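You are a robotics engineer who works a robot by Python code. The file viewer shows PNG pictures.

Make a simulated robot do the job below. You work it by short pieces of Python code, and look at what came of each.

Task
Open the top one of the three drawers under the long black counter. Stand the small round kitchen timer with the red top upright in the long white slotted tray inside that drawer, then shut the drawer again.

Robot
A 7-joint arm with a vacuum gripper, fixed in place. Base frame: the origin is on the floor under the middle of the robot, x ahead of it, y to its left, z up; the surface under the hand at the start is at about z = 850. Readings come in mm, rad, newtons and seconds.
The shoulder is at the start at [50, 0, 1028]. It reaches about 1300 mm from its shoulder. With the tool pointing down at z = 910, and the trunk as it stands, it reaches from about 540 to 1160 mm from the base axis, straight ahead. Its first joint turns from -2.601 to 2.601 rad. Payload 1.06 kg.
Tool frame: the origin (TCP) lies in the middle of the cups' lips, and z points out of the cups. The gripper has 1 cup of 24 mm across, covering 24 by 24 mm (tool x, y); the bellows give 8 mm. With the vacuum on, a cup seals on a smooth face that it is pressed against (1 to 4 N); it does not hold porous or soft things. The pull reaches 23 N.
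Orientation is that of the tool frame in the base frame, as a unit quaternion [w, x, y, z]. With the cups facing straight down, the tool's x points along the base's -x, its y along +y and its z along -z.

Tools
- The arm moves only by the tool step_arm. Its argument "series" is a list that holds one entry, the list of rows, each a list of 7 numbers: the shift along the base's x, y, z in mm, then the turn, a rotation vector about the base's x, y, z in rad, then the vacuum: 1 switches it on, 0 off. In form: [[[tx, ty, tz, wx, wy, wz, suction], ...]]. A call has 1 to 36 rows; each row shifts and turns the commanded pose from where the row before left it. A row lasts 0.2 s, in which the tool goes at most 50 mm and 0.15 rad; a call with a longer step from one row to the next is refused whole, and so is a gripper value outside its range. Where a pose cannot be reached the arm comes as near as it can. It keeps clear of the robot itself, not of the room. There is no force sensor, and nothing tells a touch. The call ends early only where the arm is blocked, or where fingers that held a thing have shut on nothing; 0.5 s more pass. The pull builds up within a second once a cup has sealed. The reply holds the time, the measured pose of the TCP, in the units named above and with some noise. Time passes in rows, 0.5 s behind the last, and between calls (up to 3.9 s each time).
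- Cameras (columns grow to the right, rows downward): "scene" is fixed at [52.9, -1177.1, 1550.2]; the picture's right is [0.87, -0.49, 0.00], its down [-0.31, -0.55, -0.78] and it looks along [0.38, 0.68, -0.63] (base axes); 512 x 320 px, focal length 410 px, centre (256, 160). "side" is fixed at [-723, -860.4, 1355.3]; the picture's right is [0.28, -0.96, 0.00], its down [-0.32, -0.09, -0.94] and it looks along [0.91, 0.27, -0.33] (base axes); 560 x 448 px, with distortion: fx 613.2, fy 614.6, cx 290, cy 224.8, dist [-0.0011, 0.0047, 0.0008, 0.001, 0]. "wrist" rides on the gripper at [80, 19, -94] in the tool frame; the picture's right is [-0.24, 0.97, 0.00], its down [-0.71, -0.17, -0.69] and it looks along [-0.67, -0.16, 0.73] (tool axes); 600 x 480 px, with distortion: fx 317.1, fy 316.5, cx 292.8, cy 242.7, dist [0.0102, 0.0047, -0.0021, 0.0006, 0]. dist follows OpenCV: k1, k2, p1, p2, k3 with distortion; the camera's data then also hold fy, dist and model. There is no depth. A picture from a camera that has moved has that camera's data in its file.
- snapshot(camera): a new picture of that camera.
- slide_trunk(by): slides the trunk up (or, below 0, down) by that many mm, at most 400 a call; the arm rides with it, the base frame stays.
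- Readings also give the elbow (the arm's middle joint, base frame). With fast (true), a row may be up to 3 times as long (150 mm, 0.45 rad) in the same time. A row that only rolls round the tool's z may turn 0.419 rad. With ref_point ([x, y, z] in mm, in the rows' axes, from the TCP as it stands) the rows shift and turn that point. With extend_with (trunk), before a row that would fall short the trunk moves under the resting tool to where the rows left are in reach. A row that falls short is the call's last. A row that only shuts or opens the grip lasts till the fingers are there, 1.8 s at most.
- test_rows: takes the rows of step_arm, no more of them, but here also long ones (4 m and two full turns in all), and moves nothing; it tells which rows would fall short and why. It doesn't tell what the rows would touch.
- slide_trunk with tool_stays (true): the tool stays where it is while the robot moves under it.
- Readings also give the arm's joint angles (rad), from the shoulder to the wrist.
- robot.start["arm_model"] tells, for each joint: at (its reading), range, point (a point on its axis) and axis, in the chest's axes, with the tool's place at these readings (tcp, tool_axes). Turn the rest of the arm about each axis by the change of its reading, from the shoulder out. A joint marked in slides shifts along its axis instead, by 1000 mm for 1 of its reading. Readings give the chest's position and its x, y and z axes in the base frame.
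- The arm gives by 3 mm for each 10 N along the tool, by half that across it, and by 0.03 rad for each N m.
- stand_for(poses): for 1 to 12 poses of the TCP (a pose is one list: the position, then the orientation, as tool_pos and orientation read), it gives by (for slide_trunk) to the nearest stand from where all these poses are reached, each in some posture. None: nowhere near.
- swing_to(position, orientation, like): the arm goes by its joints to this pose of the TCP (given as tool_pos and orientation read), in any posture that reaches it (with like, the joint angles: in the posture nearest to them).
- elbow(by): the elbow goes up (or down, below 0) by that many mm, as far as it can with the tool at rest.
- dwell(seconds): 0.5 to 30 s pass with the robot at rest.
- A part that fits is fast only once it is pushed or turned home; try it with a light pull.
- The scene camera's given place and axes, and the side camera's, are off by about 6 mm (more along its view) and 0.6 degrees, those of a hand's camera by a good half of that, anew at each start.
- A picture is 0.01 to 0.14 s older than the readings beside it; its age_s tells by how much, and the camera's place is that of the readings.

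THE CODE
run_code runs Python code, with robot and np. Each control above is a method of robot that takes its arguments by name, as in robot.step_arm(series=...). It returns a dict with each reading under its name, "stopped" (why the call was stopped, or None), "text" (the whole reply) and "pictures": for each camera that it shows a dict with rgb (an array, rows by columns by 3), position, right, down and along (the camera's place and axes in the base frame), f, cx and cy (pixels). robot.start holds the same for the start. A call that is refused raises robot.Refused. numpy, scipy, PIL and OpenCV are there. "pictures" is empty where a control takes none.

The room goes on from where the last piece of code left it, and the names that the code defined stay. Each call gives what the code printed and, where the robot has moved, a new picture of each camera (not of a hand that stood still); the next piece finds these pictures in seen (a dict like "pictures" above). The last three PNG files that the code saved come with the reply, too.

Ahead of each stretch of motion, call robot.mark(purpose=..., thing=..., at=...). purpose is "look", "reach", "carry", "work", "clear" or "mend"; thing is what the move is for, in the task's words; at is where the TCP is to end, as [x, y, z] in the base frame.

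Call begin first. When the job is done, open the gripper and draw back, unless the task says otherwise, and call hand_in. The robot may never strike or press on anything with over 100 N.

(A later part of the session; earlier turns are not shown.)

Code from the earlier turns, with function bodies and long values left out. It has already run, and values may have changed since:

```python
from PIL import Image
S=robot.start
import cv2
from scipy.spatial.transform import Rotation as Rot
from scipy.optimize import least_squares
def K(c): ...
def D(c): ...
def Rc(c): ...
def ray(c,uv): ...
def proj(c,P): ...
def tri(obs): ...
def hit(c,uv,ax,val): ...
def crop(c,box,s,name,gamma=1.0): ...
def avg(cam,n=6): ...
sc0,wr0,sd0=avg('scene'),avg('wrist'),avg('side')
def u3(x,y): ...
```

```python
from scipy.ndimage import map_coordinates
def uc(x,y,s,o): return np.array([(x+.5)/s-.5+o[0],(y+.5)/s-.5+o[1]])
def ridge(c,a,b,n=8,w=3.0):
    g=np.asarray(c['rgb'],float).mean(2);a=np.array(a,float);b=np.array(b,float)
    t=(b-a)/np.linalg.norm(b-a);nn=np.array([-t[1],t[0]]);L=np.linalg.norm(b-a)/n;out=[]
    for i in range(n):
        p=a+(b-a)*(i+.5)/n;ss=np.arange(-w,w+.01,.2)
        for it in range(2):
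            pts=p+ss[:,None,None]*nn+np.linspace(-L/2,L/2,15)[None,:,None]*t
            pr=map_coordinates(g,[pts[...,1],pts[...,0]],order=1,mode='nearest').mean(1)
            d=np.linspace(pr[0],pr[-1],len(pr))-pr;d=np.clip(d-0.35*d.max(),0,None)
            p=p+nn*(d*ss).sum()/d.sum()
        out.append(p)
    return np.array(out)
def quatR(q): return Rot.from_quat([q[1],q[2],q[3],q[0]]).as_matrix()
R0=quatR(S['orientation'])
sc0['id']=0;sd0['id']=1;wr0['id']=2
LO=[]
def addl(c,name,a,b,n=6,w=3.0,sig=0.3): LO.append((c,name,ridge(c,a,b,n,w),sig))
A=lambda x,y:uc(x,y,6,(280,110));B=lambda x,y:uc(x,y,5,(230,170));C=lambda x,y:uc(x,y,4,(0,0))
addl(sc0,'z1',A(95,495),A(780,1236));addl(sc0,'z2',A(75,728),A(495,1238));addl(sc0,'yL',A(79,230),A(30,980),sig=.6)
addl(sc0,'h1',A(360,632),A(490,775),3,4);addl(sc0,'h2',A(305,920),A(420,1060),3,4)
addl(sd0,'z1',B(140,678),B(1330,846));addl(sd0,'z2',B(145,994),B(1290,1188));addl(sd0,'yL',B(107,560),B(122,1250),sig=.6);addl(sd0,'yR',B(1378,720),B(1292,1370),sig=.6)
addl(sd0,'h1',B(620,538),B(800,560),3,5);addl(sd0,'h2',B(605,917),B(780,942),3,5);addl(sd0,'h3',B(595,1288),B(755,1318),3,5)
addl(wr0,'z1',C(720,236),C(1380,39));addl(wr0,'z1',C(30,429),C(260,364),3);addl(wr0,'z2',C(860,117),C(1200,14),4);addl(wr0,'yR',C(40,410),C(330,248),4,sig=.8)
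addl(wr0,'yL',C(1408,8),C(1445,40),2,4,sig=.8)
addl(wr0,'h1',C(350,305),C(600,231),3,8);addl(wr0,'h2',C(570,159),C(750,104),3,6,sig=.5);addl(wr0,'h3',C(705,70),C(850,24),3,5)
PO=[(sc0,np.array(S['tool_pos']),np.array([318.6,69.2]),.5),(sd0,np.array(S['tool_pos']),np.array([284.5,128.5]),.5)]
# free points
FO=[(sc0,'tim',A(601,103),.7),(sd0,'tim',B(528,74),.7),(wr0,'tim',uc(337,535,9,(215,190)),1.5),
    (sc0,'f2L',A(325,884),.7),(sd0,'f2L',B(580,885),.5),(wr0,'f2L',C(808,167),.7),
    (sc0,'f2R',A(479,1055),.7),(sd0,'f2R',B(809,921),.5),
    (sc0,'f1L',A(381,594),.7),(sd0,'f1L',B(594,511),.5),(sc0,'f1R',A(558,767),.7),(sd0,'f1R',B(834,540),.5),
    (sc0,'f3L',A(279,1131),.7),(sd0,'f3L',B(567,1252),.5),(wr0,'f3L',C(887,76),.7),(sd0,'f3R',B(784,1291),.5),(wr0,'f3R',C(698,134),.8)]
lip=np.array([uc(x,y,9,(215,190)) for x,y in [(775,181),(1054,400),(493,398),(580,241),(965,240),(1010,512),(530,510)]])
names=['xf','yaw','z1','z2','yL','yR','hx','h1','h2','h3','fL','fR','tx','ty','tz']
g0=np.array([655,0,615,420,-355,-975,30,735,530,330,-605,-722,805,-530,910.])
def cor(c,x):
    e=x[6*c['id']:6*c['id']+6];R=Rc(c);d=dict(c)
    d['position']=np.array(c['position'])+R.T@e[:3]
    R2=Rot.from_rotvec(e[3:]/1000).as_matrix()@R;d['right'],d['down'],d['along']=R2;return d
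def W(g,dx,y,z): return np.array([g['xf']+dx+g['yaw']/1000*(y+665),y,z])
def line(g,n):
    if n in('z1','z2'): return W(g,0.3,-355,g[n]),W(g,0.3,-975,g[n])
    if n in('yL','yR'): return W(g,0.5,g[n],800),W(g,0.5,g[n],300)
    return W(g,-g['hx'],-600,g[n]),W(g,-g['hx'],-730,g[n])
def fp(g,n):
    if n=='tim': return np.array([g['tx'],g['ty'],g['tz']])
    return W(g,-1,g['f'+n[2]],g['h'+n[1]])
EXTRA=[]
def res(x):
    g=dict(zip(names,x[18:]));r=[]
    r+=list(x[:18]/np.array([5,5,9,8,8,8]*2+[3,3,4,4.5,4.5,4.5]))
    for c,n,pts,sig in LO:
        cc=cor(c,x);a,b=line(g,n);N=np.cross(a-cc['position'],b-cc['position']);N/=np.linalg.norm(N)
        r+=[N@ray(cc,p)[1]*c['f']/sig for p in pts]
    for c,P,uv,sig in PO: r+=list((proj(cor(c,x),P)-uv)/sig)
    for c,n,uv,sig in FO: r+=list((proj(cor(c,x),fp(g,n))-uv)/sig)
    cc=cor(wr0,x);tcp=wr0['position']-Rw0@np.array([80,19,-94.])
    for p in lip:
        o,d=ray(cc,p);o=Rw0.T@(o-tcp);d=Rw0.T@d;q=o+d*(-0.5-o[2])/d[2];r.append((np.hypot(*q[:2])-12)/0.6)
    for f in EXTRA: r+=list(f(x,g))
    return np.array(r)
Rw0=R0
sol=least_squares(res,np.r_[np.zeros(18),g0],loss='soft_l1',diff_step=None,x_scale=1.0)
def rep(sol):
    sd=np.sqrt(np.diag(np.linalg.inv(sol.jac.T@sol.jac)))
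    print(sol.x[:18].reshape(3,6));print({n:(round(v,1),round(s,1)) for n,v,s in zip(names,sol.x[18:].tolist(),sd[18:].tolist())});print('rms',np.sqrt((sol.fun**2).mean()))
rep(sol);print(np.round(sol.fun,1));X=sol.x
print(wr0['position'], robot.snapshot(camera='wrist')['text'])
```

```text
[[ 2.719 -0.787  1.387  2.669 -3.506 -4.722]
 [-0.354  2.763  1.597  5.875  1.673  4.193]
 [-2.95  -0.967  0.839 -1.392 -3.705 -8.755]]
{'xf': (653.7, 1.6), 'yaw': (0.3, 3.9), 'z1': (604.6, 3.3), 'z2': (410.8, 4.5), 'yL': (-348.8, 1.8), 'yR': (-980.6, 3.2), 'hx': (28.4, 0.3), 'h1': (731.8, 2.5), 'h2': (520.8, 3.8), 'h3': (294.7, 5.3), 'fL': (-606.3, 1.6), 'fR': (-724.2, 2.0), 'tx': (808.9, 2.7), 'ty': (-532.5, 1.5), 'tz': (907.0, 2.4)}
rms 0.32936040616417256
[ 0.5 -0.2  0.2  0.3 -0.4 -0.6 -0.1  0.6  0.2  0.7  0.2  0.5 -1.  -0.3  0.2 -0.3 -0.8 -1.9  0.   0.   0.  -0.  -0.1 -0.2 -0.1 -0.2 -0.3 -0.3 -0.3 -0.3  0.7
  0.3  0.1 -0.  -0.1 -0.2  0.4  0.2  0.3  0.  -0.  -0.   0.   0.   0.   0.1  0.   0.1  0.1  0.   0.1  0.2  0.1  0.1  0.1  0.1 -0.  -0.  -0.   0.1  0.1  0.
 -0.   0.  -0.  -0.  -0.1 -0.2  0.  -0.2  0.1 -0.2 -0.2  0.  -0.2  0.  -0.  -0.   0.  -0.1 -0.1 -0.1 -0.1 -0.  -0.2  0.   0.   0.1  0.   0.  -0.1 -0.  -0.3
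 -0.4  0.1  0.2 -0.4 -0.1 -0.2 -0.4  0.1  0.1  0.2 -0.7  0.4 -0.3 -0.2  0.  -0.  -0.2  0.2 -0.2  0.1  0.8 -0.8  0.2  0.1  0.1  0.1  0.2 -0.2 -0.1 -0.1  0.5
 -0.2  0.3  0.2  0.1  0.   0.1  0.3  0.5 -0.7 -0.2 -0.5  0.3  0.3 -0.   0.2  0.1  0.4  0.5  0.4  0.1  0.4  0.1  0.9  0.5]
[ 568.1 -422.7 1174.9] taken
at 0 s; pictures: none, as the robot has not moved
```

```python
from scipy.special import comb
cmdP=np.array(S['tool_pos'],float);cmdR=R0.copy()
def plan(ctrl,R1=None,n=12,suc=0,P0=None,Ra=None,rot=(0,1),ease=0.3):
    P0=cmdP if P0 is None else np.array(P0,float);Ra=cmdR if Ra is None else Ra;R1=Ra if R1 is None else R1
    Cp=np.array([P0]+[np.array(c,float) for c in ctrl]);k=len(Cp)-1;u=np.linspace(0,1,400)
    cur=sum(comb(k,i)*(u**i*(1-u)**(k-i))[:,None]*Cp[i] for i in range(k+1))
    s=np.r_[0,np.cumsum(np.linalg.norm(np.diff(cur,axis=0),axis=1))];s/=max(s[-1],1e-9)
    t=(np.arange(n)+.5)/n;v=np.minimum(1,np.minimum(t,1-t)/ease) if ease else np.ones(n)
    f=np.r_[0,np.cumsum(v)]/v.sum()
    Ps=np.array([np.interp(f,s,cur[:,j]) for j in range(3)]).T
    rv=Rot.from_matrix(R1@Ra.T).as_rotvec();fr=np.clip((f-rot[0])/(rot[1]-rot[0]),0,1)
    rows=[[*map(float,Ps[i+1]-Ps[i]),*map(float,rv*(fr[i+1]-fr[i])),suc] for i in range(n)]
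    return rows,Ps
def go(rows,**kw):
    global cmdP,cmdR,last
    last=robot.step_arm(series=[rows],**kw)
    for r in rows: cmdP=cmdP+np.array(r[:3]);cmdR=Rot.from_rotvec(r[3:6]).as_matrix()@cmdR
    print(last['text']);print('stopped',last['stopped'],'cmd',cmdP);return last
def mx(rows): a=np.array(rows);return np.linalg.norm(a[:,:3],axis=1).max(),np.linalg.norm(a[:,3:6],axis=1).max()
RH=Rot.from_rotvec([0,-np.pi/2,0]).as_matrix()@R0
rows1,Ps=plan([(580,-560,980),(520,-665,772),(615,-665,772)],RH,n=17,rot=(0,.92))
print(Ps,mx(rows1))
print(robot.test_rows(series=[rows1+[[44,0,0,0,0,0,1]]+[[-50,0,0,0,0,0,1]]*9])['text'])
```

```text
[[ 646.9   -441.8   1080.   ]
 [ 645.529 -444.222 1077.934]
 [ 641.464 -451.406 1071.614]
 [ 634.846 -463.123 1060.7  ]
 [ 625.919 -479.04  1044.719]
 [ 615.04  -498.769 1023.155]
 [ 603.572 -520.269  997.552]
 [ 593.108 -540.992  970.9  ]
 [ 583.797 -561.049  943.326]
 [ 575.878 -580.526  914.915]
 [ 569.755 -599.486  885.724]
 [ 566.154 -617.955  855.814]
 [ 566.582 -635.85   825.372]
 [ 573.211 -650.709  798.878]
 [ 586.342 -660.253  781.141]
 [ 601.314 -664.147  773.67 ]
 [ 611.537 -664.952  772.096]
 [ 615.    -665.     772.   ]] (np.float64(35.345374536207295), np.float64(0.1434542881357706))
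every row is in reach
at 0 s; pictures: scene, wrist, side
```

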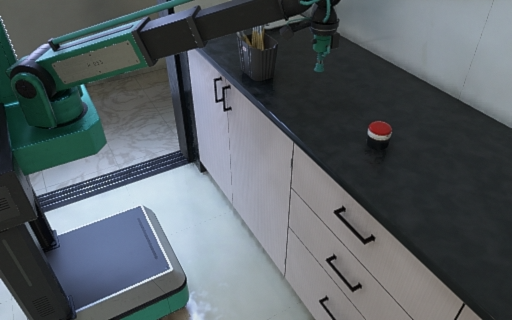

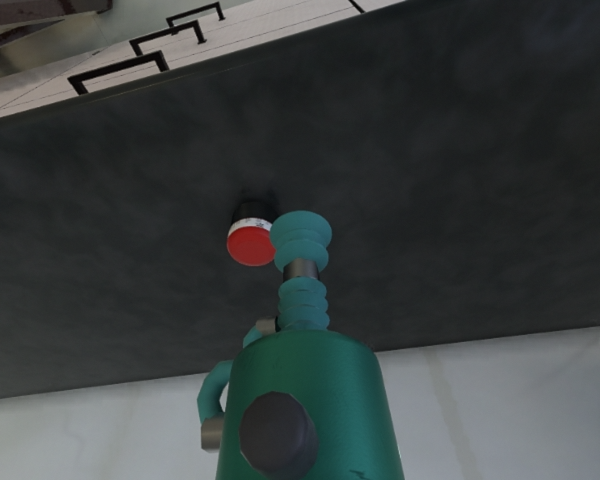

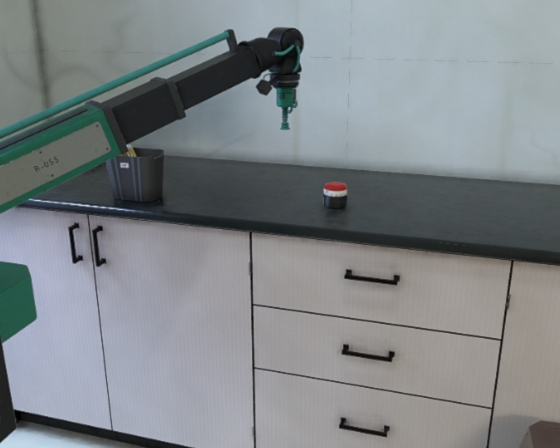

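```python
robot.mark(purpose='reach',thing='top drawer',at=[615,-665,772])
r1=go(rows1)
sc1,wr1,sd1=avg('scene'),avg('wrist'),avg('side');sc1['id']=0;sd1['id']=1;wr1['id']=2
print(proj(cor(sc1,X),r1['tool_pos']),proj(cor(sd1,X),r1['tool_pos']))
crop(sc1,(310,180,390,250),14,'a.png',0.7);crop(wr1,(0,0,600,480),3,'c.png',0.7)
```

```text
t: 3.9
tool_pos: [613.9, -663.7, 772.9]
orientation: [0.707, -0.001, 0.707, 0.0]
joint angles: [1.061, 1.246, 0.133, 0.19, 1.747, -1.089, -1.939]
elbow: [373.8, -582.4, 802.0]
joints allow a turn about the tool's z of: [4.887, -1.047]
trunk travel left (down, up): [-523.0, 187.0]
chest position: [0.1, -0.9, 1028.7]
chest axes: [[1.0, 0.0, 0.0001], [0.0, 1.0, 0.0], [-0.0001, 0.0, 1.0]]
stopped None cmd [ 615. -665.  772.]
[347.831 216.7  ] [369.768 265.288]
at 4 s; pictures: scene, wrist, side, a.png, c.png
```

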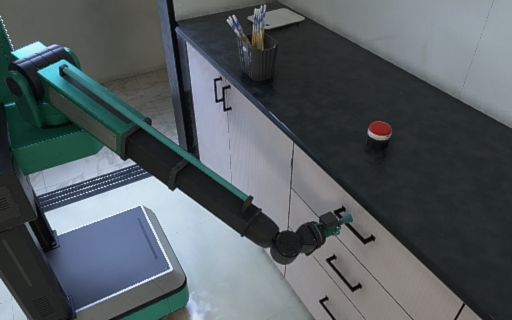

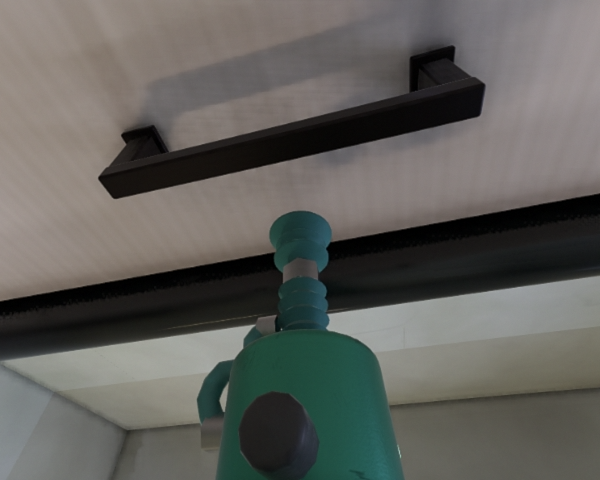

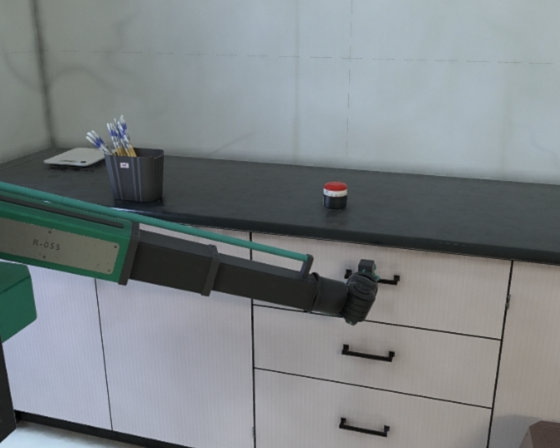

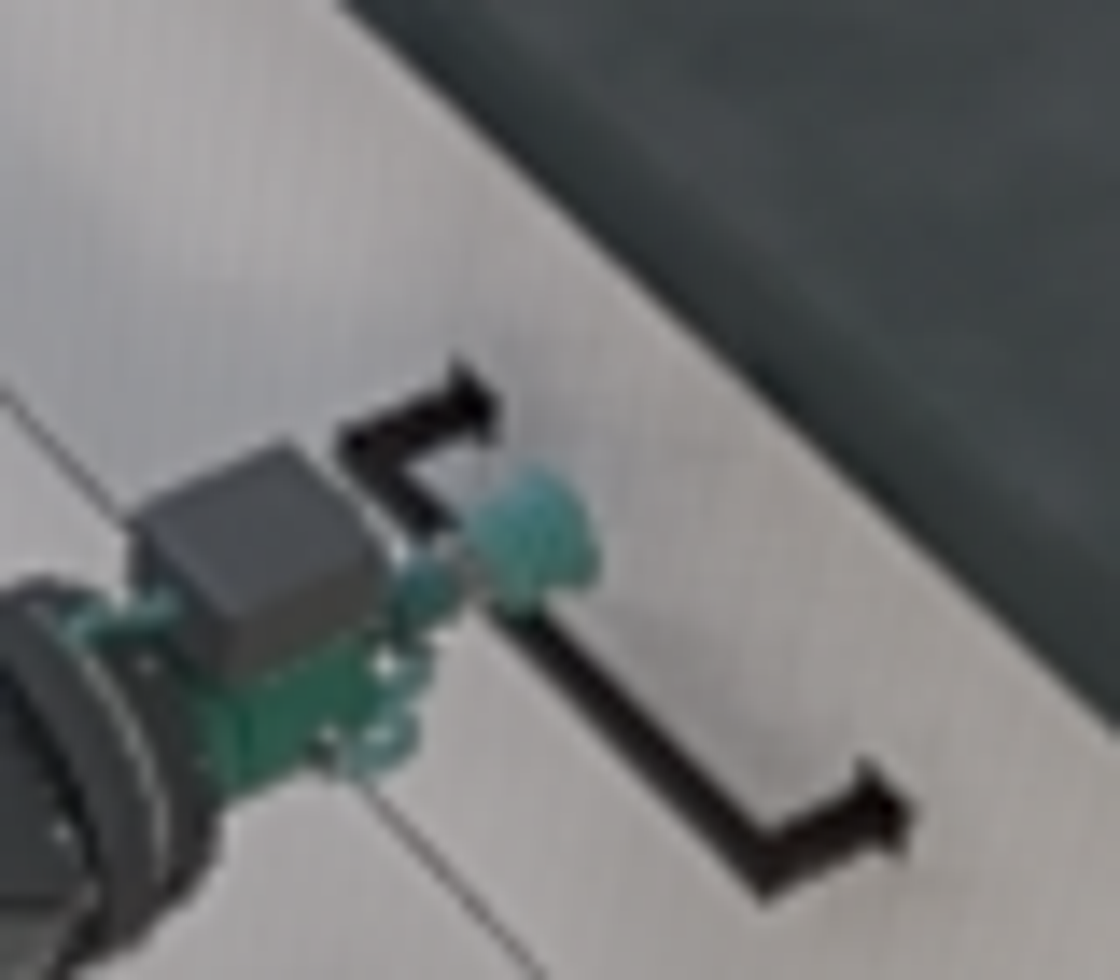

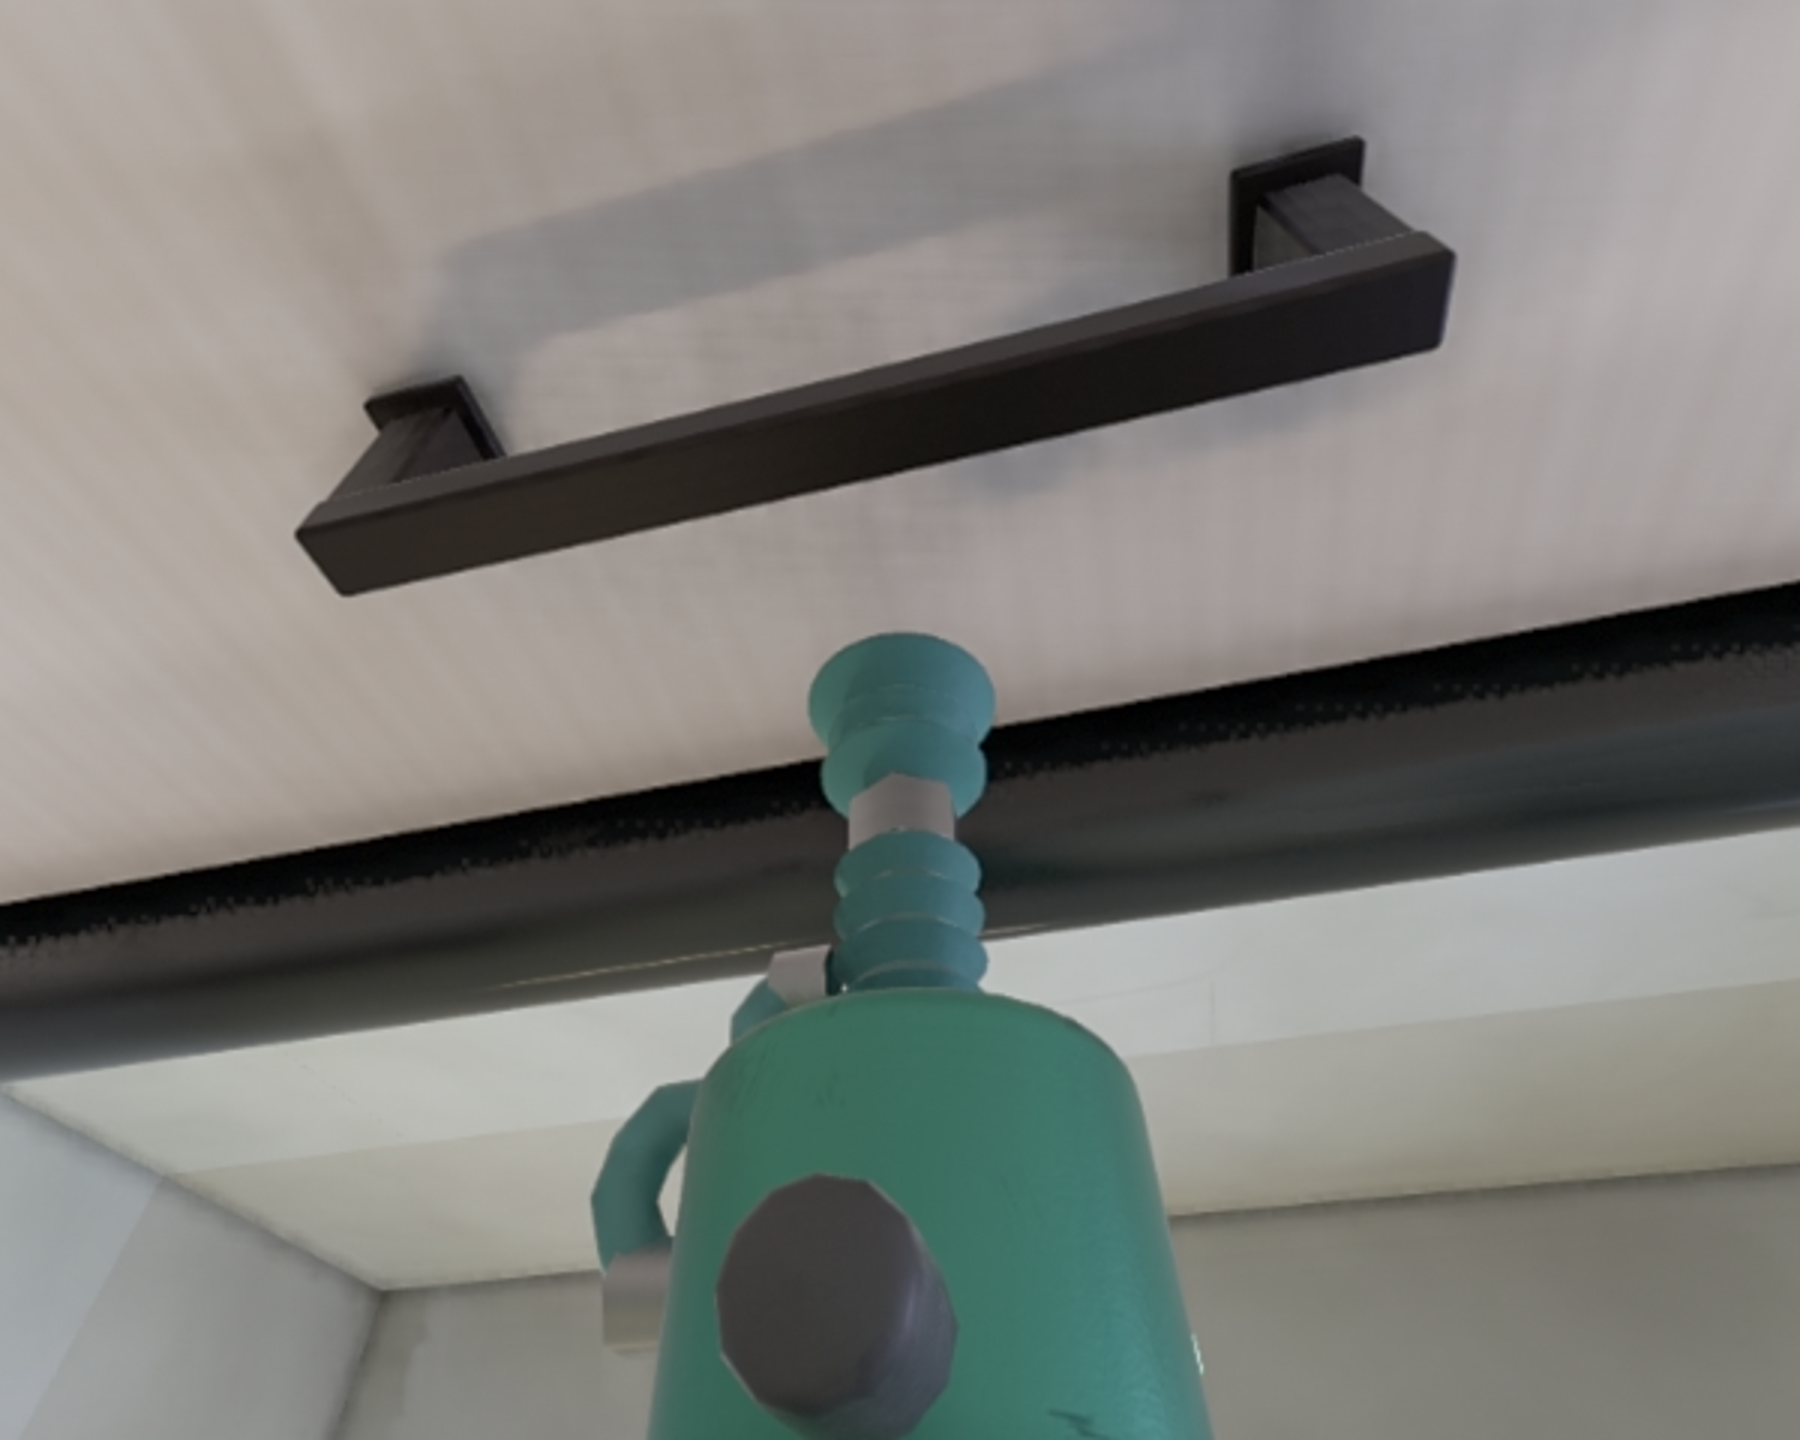

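```python
c=cor(wr1,X)
for p in [(1362,137),(1231,170),(461,375),(367,399)]: print(hit(c,u3(*p),0,653.7))
for p in [(1456,252),(1441,347),(296,533),(343,597)]: print(hit(c,u3(*p),0,621.5))
for p in [(100,886),(1700,599)]: print(hit(c,u3(*p),0,653.7))
print(wr1['position'],r1['pictures']['wrist']['position'] if r1['pictures'] else None, uc(562,528,14,(310,180)))
def ex1(x,g):
    c=cor(wr1,x);q=[hit(c,u3(*p),0,g['xf']) for p in [(1362,137),(1231,170),(461,375),(367,399)]]
    w=q[0][1]-q[1][1]
    return np.array([(q[0][1]+q[1][1])/2-g['fL'],(q[2][1]+q[3][1])/2-g['fR'],(q[0][2]+q[1][2])/2+w/2-g['h1'],(q[2][2]+q[3][2])/2+w/2-g['h1']])/0.8
EXTRA.append(ex1);PO.append((sc1,np.array(r1['tool_pos']),uc(562,528,14,(310,180)),.7))
sol=least_squares(res,X,loss='soft_l1');rep(sol);X=sol.x
```

```text
[ 653.7   -598.637  731.687]
[ 653.7   -613.627  731.365]
[ 653.7   -717.221  731.442]
[ 653.7   -731.833  731.421]
[ 621.5   -601.229  734.136]
[ 621.5   -601.142  743.505]
[ 621.5   -729.221  734.042]
[ 621.5   -729.517  743.383]
[ 653.7   -853.818  815.363]
[ 653.7   -537.111  816.241]
[ 521.7 -646.1  692.4] None [349.679 217.25 ]
[[ 1.928 -0.75   6.898  1.063 -4.08  -6.405]
 [-1.198  2.546  9.663  4.444  0.942  3.925]
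 [-2.631 -1.043 -1.875 -1.136 -0.333 -9.392]]
{'xf': (650.5, 1.0), 'yaw': (2.7, 3.2), 'z1': (610.4, 1.4), 'z2': (418.3, 2.2), 'yL': (-350.6, 1.5), 'yR': (-977.3, 1.7), 'hx': (28.2, 0.3), 'h1': (736.4, 1.0), 'h2': (527.2, 1.7), 'h3': (303.3, 2.7), 'fL': (-606.2, 0.8), 'fR': (-723.3, 0.9), 'tx': (806.1, 2.3), 'ty': (-532.8, 1.4), 'tz': (909.6, 2.0)}
rms 0.41028150344653797
at 4 s; pictures: none, as the robot has not moved
```

```python
robot.mark(purpose='reach',thing='top drawer',at=[657,-665,772])
r2=go([[d,0,0,0,0,0,s] for d,s in [(8,0),(13,0),(10,1),(6,1),(3,1),(2,1),(0,1)]])
print(r2.keys())
```

```text
t: 5.4
tool_pos: [650.1, -664.0, 773.0]
orientation: [0.707, 0.0, 0.707, 0.0]
joint angles: [1.019, 1.253, 0.143, 0.197, 1.759, -1.051, -1.939]
elbow: [409.2, -583.5, 803.2]
joints allow a turn about the tool's z of: [4.887, -1.047]
trunk travel left (down, up): [-523.0, 187.0]
chest position: [-0.3, -0.5, 1027.8]
chest axes: [[1.0, -0.001, 0.0007], [0.001, 1.0, 0.0], [-0.0007, 0.0, 1.0]]
stopped None cmd [ 657. -665.  772.]
dict_keys(['stopped', 'text', 't', 'tool_pos', 'orientation', 'joint angles', 'elbow', "joints allow a turn about the tool's z of", 'trunk travel left (down, up)', 'chest position', 'chest axes', 'pictures'])
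at 5 s; pictures: scene, wrist, side
```

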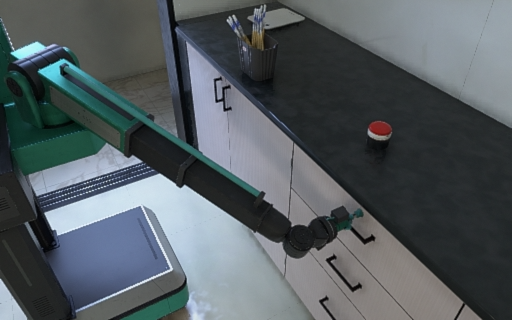

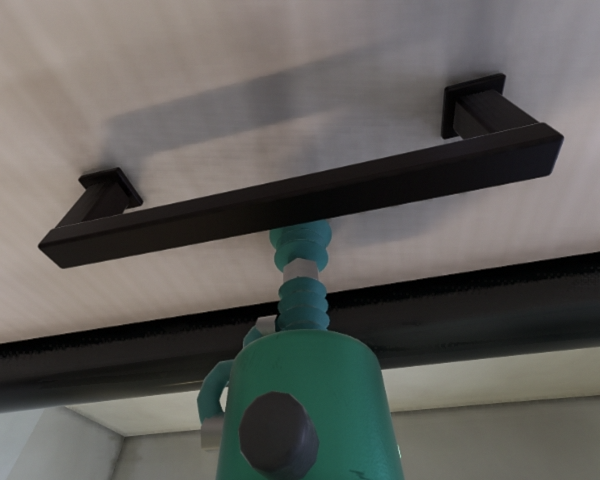

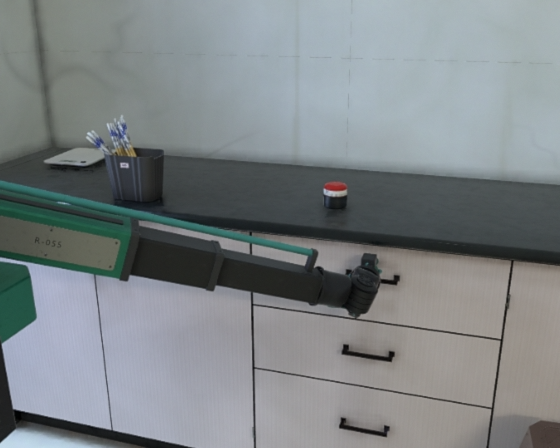

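```python
wr2=dict(seen['wrist']);wr2['id']=2
for a,b in [((1362,137),(505,73.5)),((1231,170),(444.5,87.5)),((461,375),(119,167)),((367,399),(80,176.5))]:
    print(tri([(cor(wr1,X),u3(*a)),(cor(wr2,X),np.array(b))]))
robot.mark(purpose='work',thing='top drawer',at=[430,-665,772])
rows,Ps=plan([(430,-665,772)],n=19,suc=1,ease=.3);print(mx(rows))
r3=go(rows)
```

```text
(array([ 634.299, -604.645,  724.151]), [array([ 1.3, -2. ]), array([-2. ,  2.5])])
(array([ 636.5  , -616.969,  724.611]), [array([ 1.2, -1.6]), array([-1.8,  1.9])])
(array([ 651.938, -716.792,  729.889]), [array([0.9, 0.7]), array([-1.2, -0.8])])
(array([ 649.981, -730.268,  729.19 ]), [array([0.7, 0.6]), array([-1. , -0.7])])
(np.float64(17.047430830039616), np.float64(0.0))
t: 9.5
tool_pos: [430.8, -664.5, 773.7]
orientation: [0.707, 0.0, 0.707, -0.001]
joint angles: [1.297, 1.216, 0.101, 0.154, 1.669, -1.314, -1.939]
elbow: [213.2, -575.4, 805.9]
joints allow a turn about the tool's z of: [4.887, -1.047]
trunk travel left (down, up): [-523.0, 187.0]
chest position: [-0.2, -1.0, 1027.5]
chest axes: [[1.0, 0.0001, -0.0001], [-0.0001, 1.0, -0.0001], [0.0001, 0.0001, 1.0]]
stopped None cmd [ 430. -665.  772.]
at 10 s; pictures: scene, wrist, side
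```

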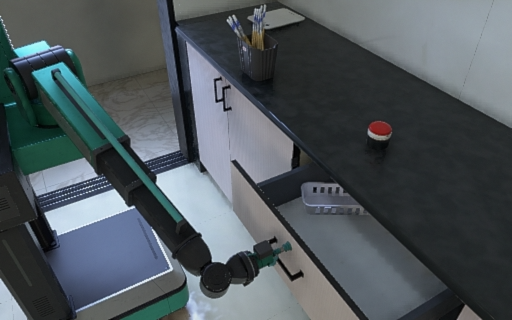

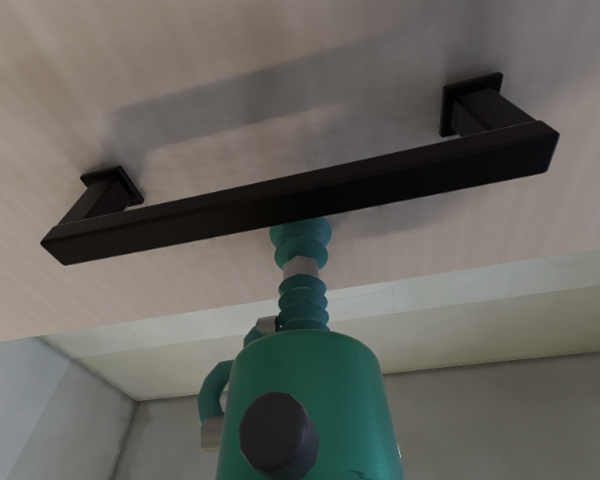

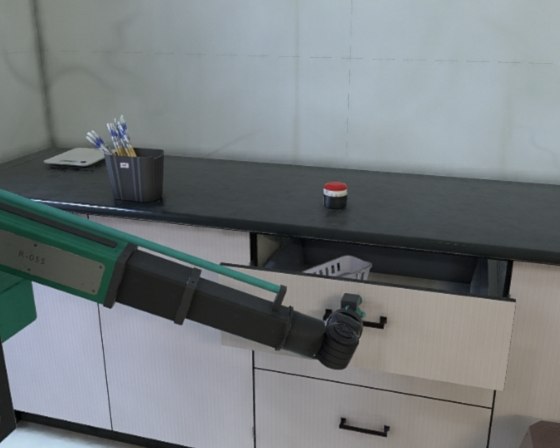

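```python
def shots():
    o=[avg('scene'),avg('side'),avg('wrist')]
    for i,c in enumerate(o): c['id']=i
    return [cor(c,X) for c in o]
sc3,sd3,wr3=shots()
crop(sc3,(220,140,480,320),6,'a.png',0.6);crop(sd3,(210,220,530,330),6,'b.png',0.6)
```

```text
at 10 s; pictures: a.png, b.png
```

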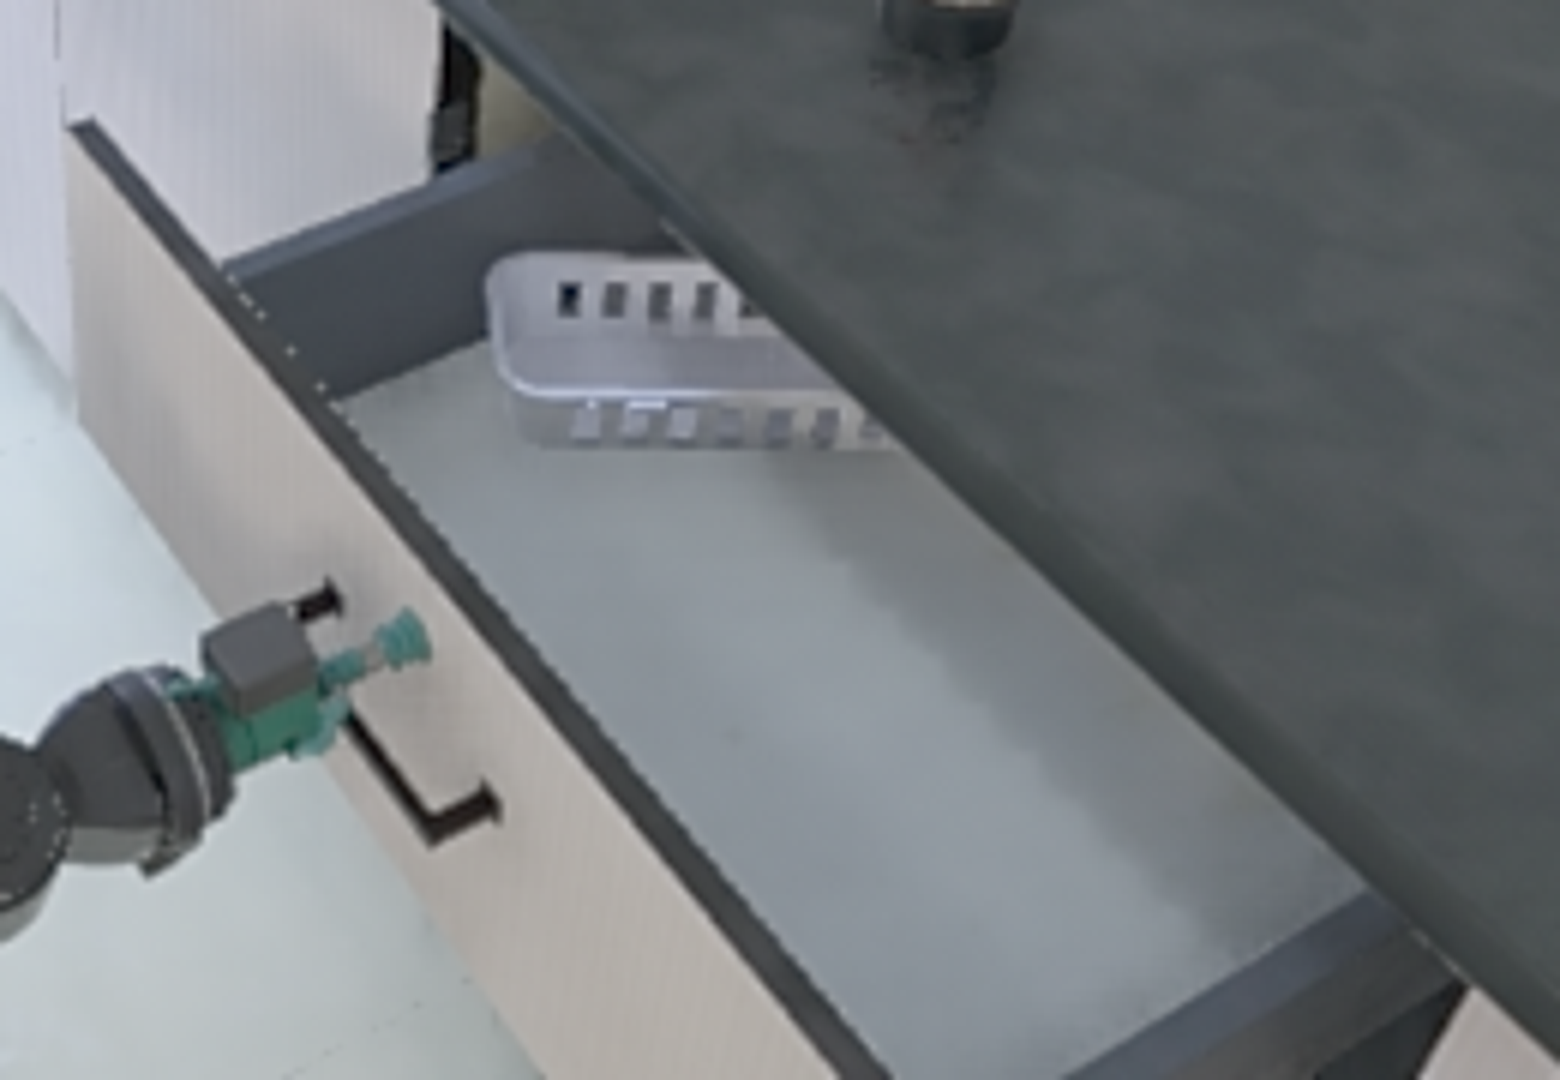

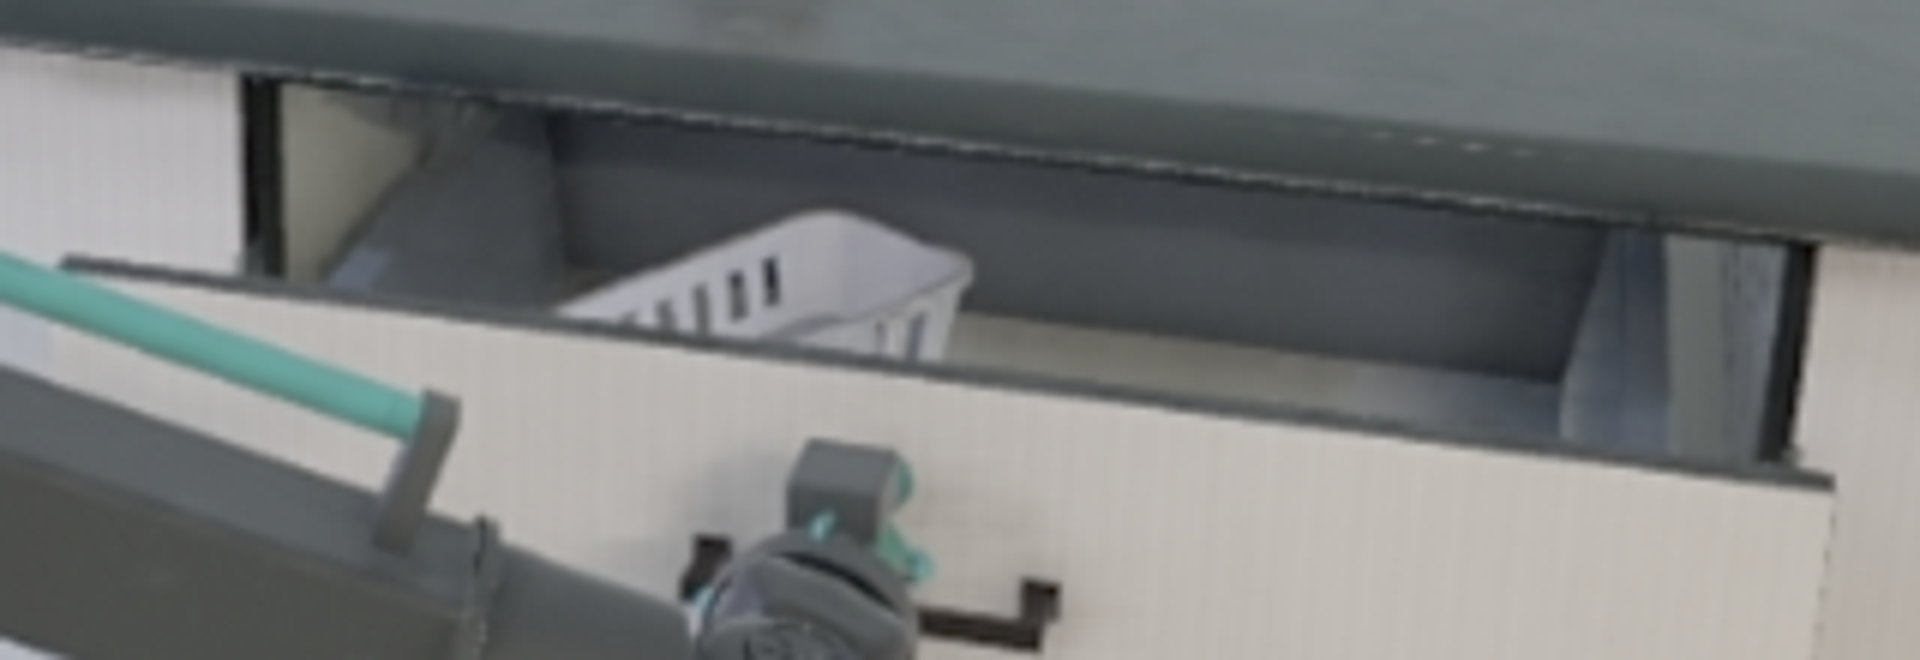

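```python
A=lambda x,y:uc(x,y,6,(220,140));B=lambda x,y:uc(x,y,6,(210,220))
def onplane(c1,p,c2,a,b):
    o2,da=ray(c2,a);_,db=ray(c2,b);N=np.cross(da,db);o,d=ray(c1,p);return o+d*((o2-o)@N)/(d@N)
for p in [(540,254),(700,260)]: print('far',onplane(sc3,A(*p),sd3,B(565,316),B(800,216)))
for p in [(560,388),(830,392)]: print('near',onplane(sc3,A(*p),sd3,B(800,342),B(955,278)))
print('side top',onplane(sc3,A(430,193),sd3,B(372,288),B(470,150)))
print('front top',tri([(sc3,A(68,127)),(sd3,B(60,267))]))
for z in (680,700,720):
    print(z,[hit(sc3,A(*p),2,z) for p in [(490,290),(505,365)]],[hit(sd3,B(*p),2,z) for p in [(850,213),(960,255)]])
for z in (630,650,670): print(z,hit(sc3,A(560,448),2,z),hit(sc3,A(890,450),2,z),hit(sc3,A(400,375),2,z),hit(sd3,B(1560,383),2,z),hit(sd3,B(565,268),2,z))
print('counter edge',hit(cor(wr0,X),(300,28),2,835))
# timer size
s0=cor(sd0,X);Bt=lambda x,y:uc(x,y,5,(230,170))
print(np.linalg.norm(np.array([806,-533,900])-s0['position'])*np.linalg.norm(ray(s0,Bt(467,105))[1]-ray(s0,Bt(587,105))[1]), hit(s0,Bt(525,192),0,806-26))
```

```text
far [ 686.468 -405.914  659.265]
far [ 744.603 -465.833  676.203]
near [ 618.551 -514.884  687.463]
near [ 731.035 -582.284  687.752]
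side top [ 586.128 -440.966  771.564]
front top (array([ 435.044, -357.427,  814.332]), [array([0., 0.]), array([-0., -0.])])
680 [array([ 633.426, -433.716,  680.   ]), array([ 609.018, -482.571,  680.   ])] [array([ 893.385, -567.394,  680.   ]), array([ 858.031, -626.077,  680.   ])]
700 [array([ 620.13, -450.78,  700.  ]), array([ 596.285, -498.507,  700.   ])] [array([ 845.34, -576.04,  700.  ]), array([ 811.042, -632.971,  700.   ])]
720 [array([ 606.834, -467.843,  720.   ]), array([ 583.553, -514.443,  720.   ])] [array([ 797.295, -584.687,  720.   ]), array([ 764.052, -639.865,  720.   ])]
630 [ 631.155 -505.659  630.   ] [ 775.692 -589.384  630.   ] [ 588.812 -421.663  630.   ] [ 907.074 -898.389  630.   ] [ 902.383 -424.646  630.   ]
650 [ 618.634 -520.222  650.   ] [ 760.017 -602.119  650.   ] [ 577.215 -438.059  650.   ] [ 861.987 -897.237  650.   ] [ 857.426 -436.659  650.   ]
670 [ 606.113 -534.784  670.   ] [ 744.341 -614.855  670.   ] [ 565.618 -454.455  670.   ] [ 816.899 -896.085  670.   ] [ 812.469 -448.672  670.   ]
counter edge [ 621.493 -430.161  835.   ]
62.90540268836433 [ 780.    -538.959  853.933]
at 10 s; pictures: none, as the robot has not moved
```

```python
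robot.mark(purpose='work',thing='top drawer',at=[305,-665,772])
rows,Ps=plan([(305,-665,772)],n=14,suc=1,ease=.35);print(mx(rows))
r4=go(rows)
sc4,sd4,wr4=shots()
crop(sc4,(200,150,420,300),7,'a.png',0.6);crop(sd4,(210,220,530,330),6,'b.png',0.6)
```

```text
(np.float64(13.73318385650225), np.float64(0.0))
t: 12.7
tool_pos: [305.0, -664.0, 771.7]
orientation: [0.707, 0.0, 0.707, -0.001]
joint angles: [1.477, 1.204, 0.093, 0.143, 1.604, -1.484, -1.939]
elbow: [105.0, -569.5, 810.0]
joints allow a turn about the tool's z of: [4.887, -1.047]
trunk travel left (down, up): [-523.0, 187.0]
chest position: [-0.3, -1.0, 1027.5]
chest axes: [[1.0, 0.0, 0.0], [0.0, 1.0, -0.0001], [0.0, 0.0001, 1.0]]
stopped None cmd [ 305. -665.  772.]
at 13 s; pictures: scene, wrist, side, a.png, b.png
```

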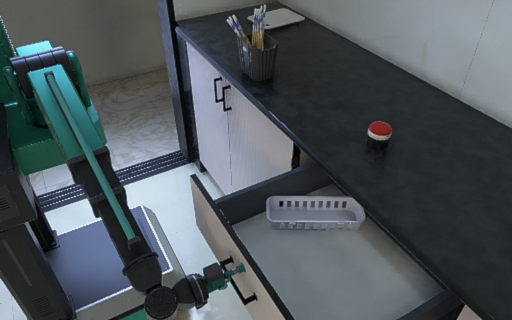

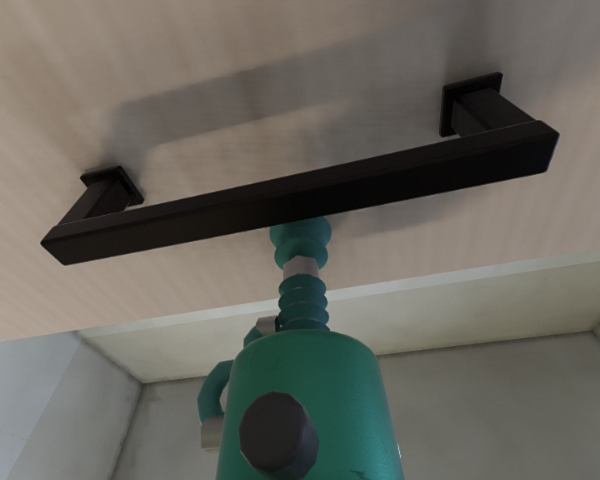

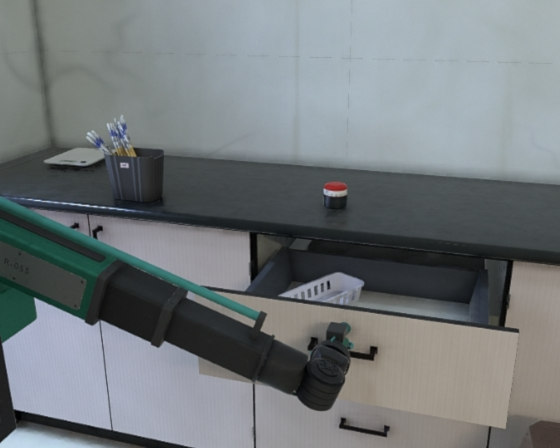

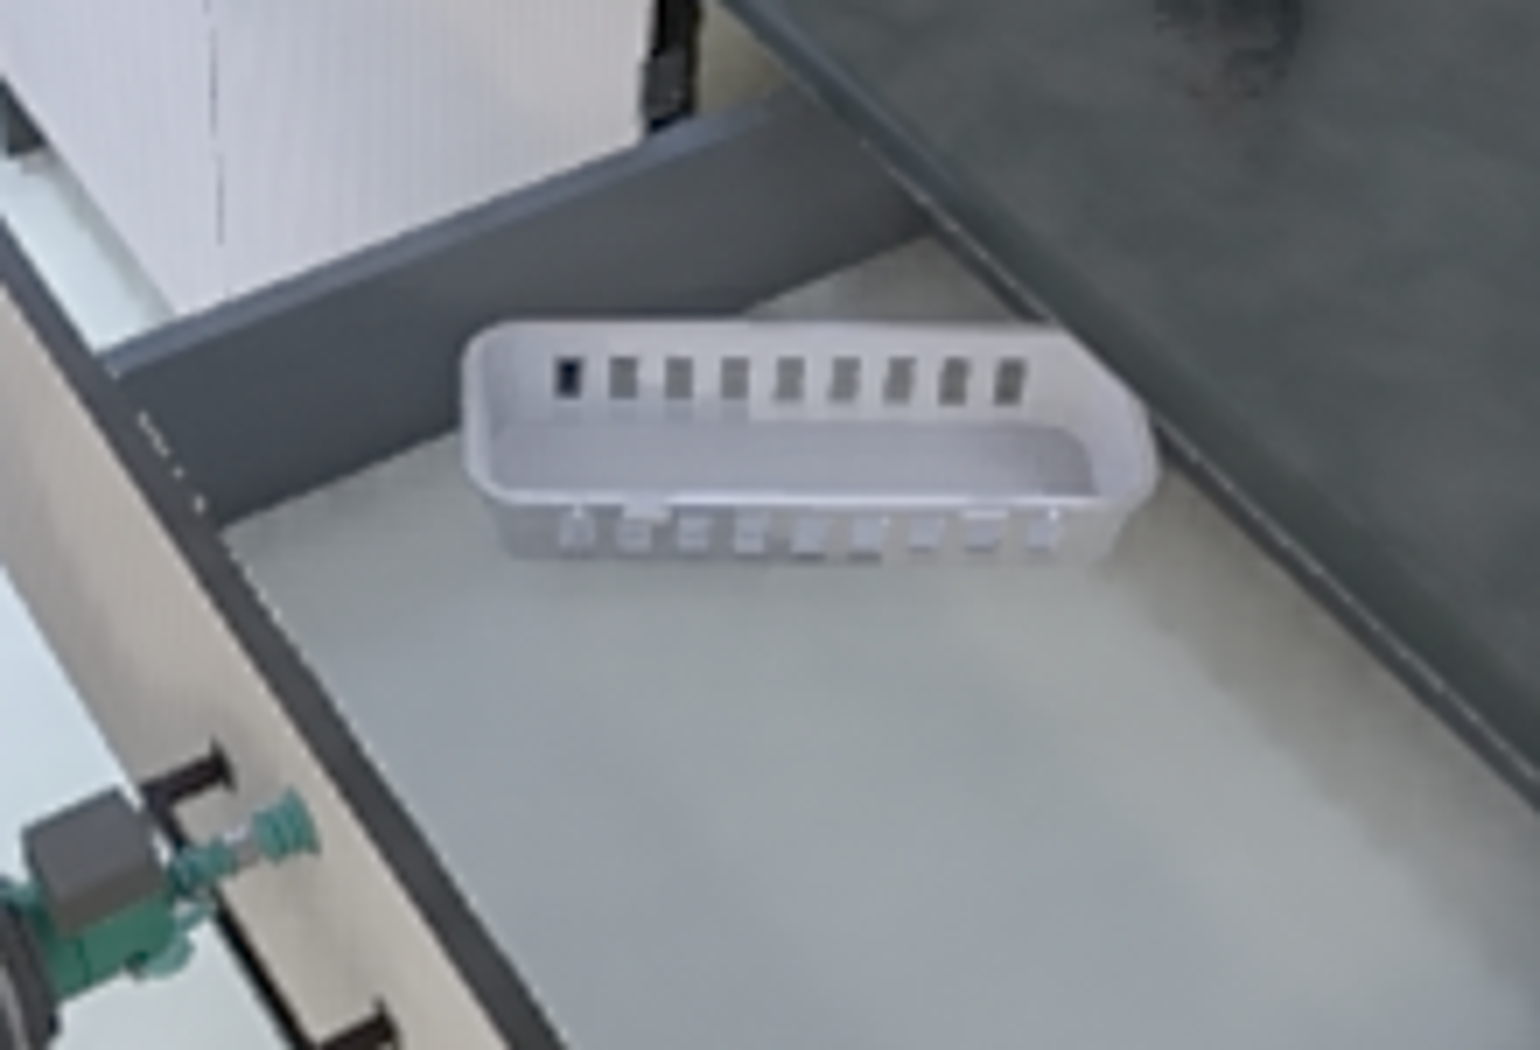

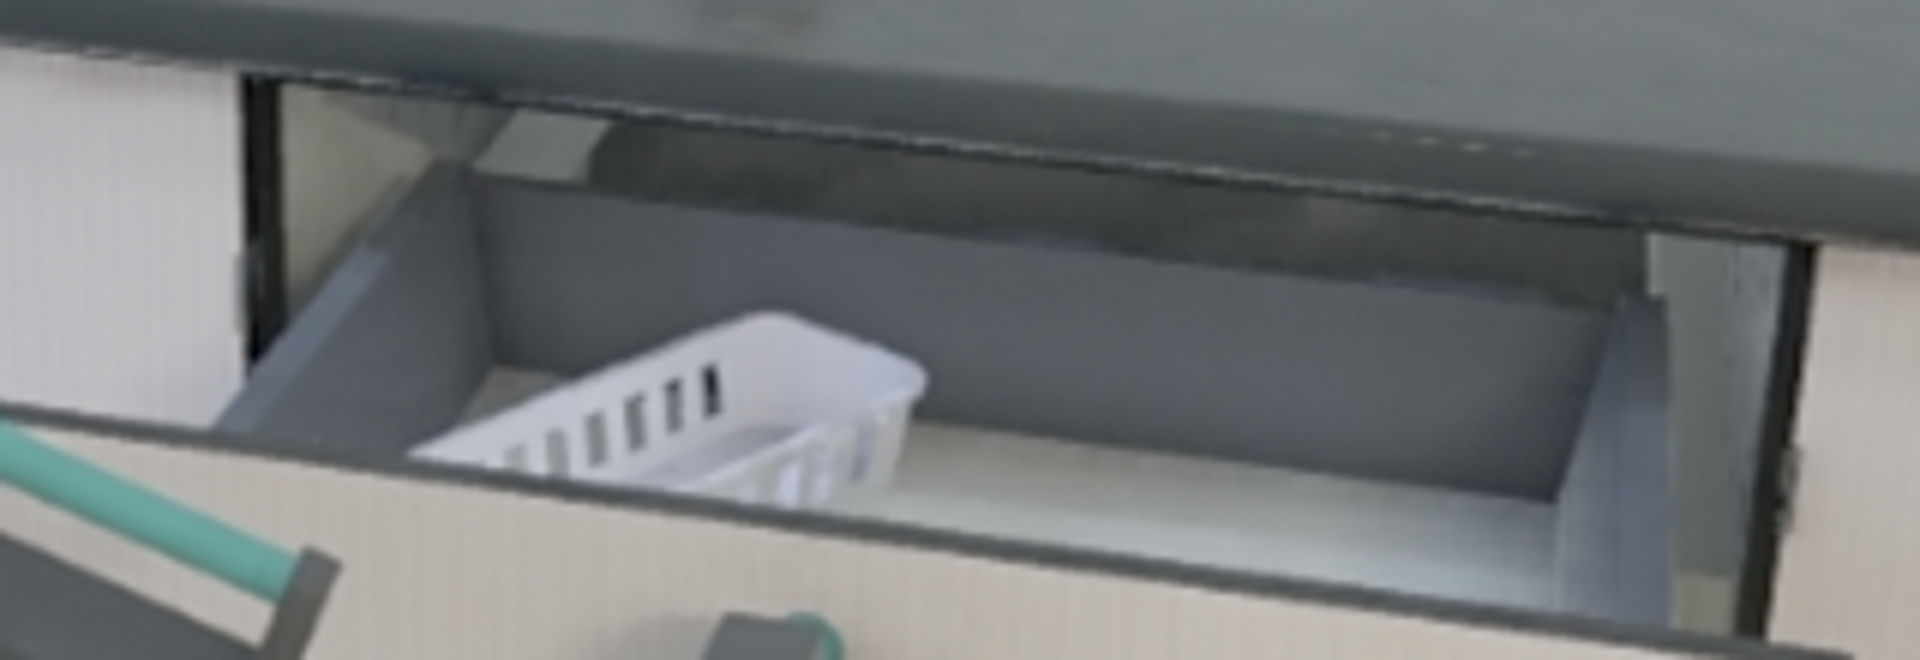

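```python
A=lambda x,y:uc(x,y,7,(200,150));B=lambda x,y:uc(x,y,6,(210,220))
for a,b in [((1010,382),(711,390)),((955,381),(674,406)),((899,380),(636,422)),((845,380),(597,439)),((1045,528),(862,450))]:
    print(tri([(sc4,A(*a)),(sd4,B(*b))]))
for p in [(540,321),(1030,326)]: print('far',onplane(sc4,A(*p),sd4,B(415,453),B(750,316)))
for p in [(540,495),(1060,502)]: print('near',onplane(sc4,A(*p),sd4,B(680,488),B(900,392)))
for z in (688,695): print([hit(sc4,A(*p),2,z) for p in [(462,410),(1153,420),(800,323),(800,504)]])
print(hit(sc4,A(800,424),2,643),hit(sc4,A(800,563),2,640))
print(proj(sc4,r4['tool_pos']),A(302,822))
```

```text
(array([ 715.926, -541.424,  663.212]), [array([-0. , -0.1]), array([0.1, 0.1])])
(array([ 695.503, -529.612,  663.353]), [array([-0. , -0.1]), array([0.1, 0.1])])
(array([ 674.419, -517.862,  663.927]), [array([-0., -0.]), array([0., 0.])])
(array([ 654.664, -505.855,  663.335]), [array([-0., -0.]), array([0., 0.])])
(array([ 673.685, -615.948,  665.086]), [array([0., 0.]), array([-0., -0.])])
far [ 549.878 -424.852  680.362]
far [ 730.544 -533.096  682.032]
near [ 490.432 -520.312  692.928]
near [ 669.077 -624.948  691.818]
[array([ 489.695, -460.4  ,  688.   ]), array([ 734.439, -606.066,  688.   ]), array([ 641.584, -487.469,  688.   ]), array([ 580.78, -572.01,  688.  ])]
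[array([ 486.17 , -466.211,  695.   ]), array([ 728.919, -610.688,  695.   ]), array([ 636.821, -493.059,  695.   ]), array([ 576.513, -576.91 ,  695.   ])]
[ 635.437 -502.661  643.   ] [ 590.893 -565.037  640.   ]
[241.394 267.87 ] [242.714 267.   ]
at 13 s; pictures: none, as the robot has not moved
```

```python
rows,Ps=plan([(250,-665,772),(250,-655,935),(490,-612,965)],R0,n=18,rot=(.06,1),ease=.25);print(Ps,mx(rows))
rows=[[0,0,0,0,0,0,0]]*2+rows
t=robot.test_rows(series=[rows+[[316,79,-15,0,0,0,0],[0,0,-45,0,0,0,1],[0,0,45,0,0,0,1],[-262,42,0,0,0,0,1],[0,0,-255,0,0,0,1]]])['text'];print(t)
if t.startswith('every') and mx(rows)[1]<.15:
    robot.mark(purpose='clear',thing='top drawer',at=[490,-612,965])
    r5=go(rows)
    sc5,sd5,wr5=shots()
    crop(wr5,(0,0,600,480),3,'c.png',0.7)
```

```text
[[ 305.    -665.     772.   ]
 [ 302.171 -664.991  772.148]
 [ 294.026 -664.835  774.434]
 [ 283.402 -664.117  783.555]
 [ 276.132 -662.367  801.757]
 [ 276.377 -659.327  826.955]
 [ 283.856 -655.7    851.003]
 [ 296.418 -651.671  872.788]
 [ 312.667 -647.374  891.939]
 [ 331.59  -642.91   908.422]
 [ 352.433 -638.353  922.378]
 [ 374.644 -633.756  934.027]
 [ 397.823 -629.152  943.612]
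 [ 421.682 -624.564  951.367]
 [ 446.013 -620.006  957.506]
 [ 465.168 -616.487  961.285]
 [ 478.94  -613.989  963.499]
 [ 487.232 -612.496  964.646]
 [ 490.    -612.     965.   ]] (np.float64(25.504628265156274), np.float64(0.12327491228770586))
every row is in reach
t: 17.5
tool_pos: [490.4, -612.3, 965.9]
orientation: [0.001, 0.002, 1.0, -0.001]
joint angles: [0.946, 1.742, 0.119, 0.166, -0.002, -1.74, -0.944]
elbow: [434.8, -532.9, 1142.9]
joints allow a turn about the tool's z of: [3.84, -1.92]
trunk travel left (down, up): [-523.0, 187.0]
chest position: [-0.3, -1.1, 1027.5]
chest axes: [[1.0, 0.0, 0.0], [0.0, 1.0, 0.0], [0.0, 0.0, 1.0]]
stopped None cmd [ 490. -612.  965.]
at 18 s; pictures: scene, wrist, side, c.png
```

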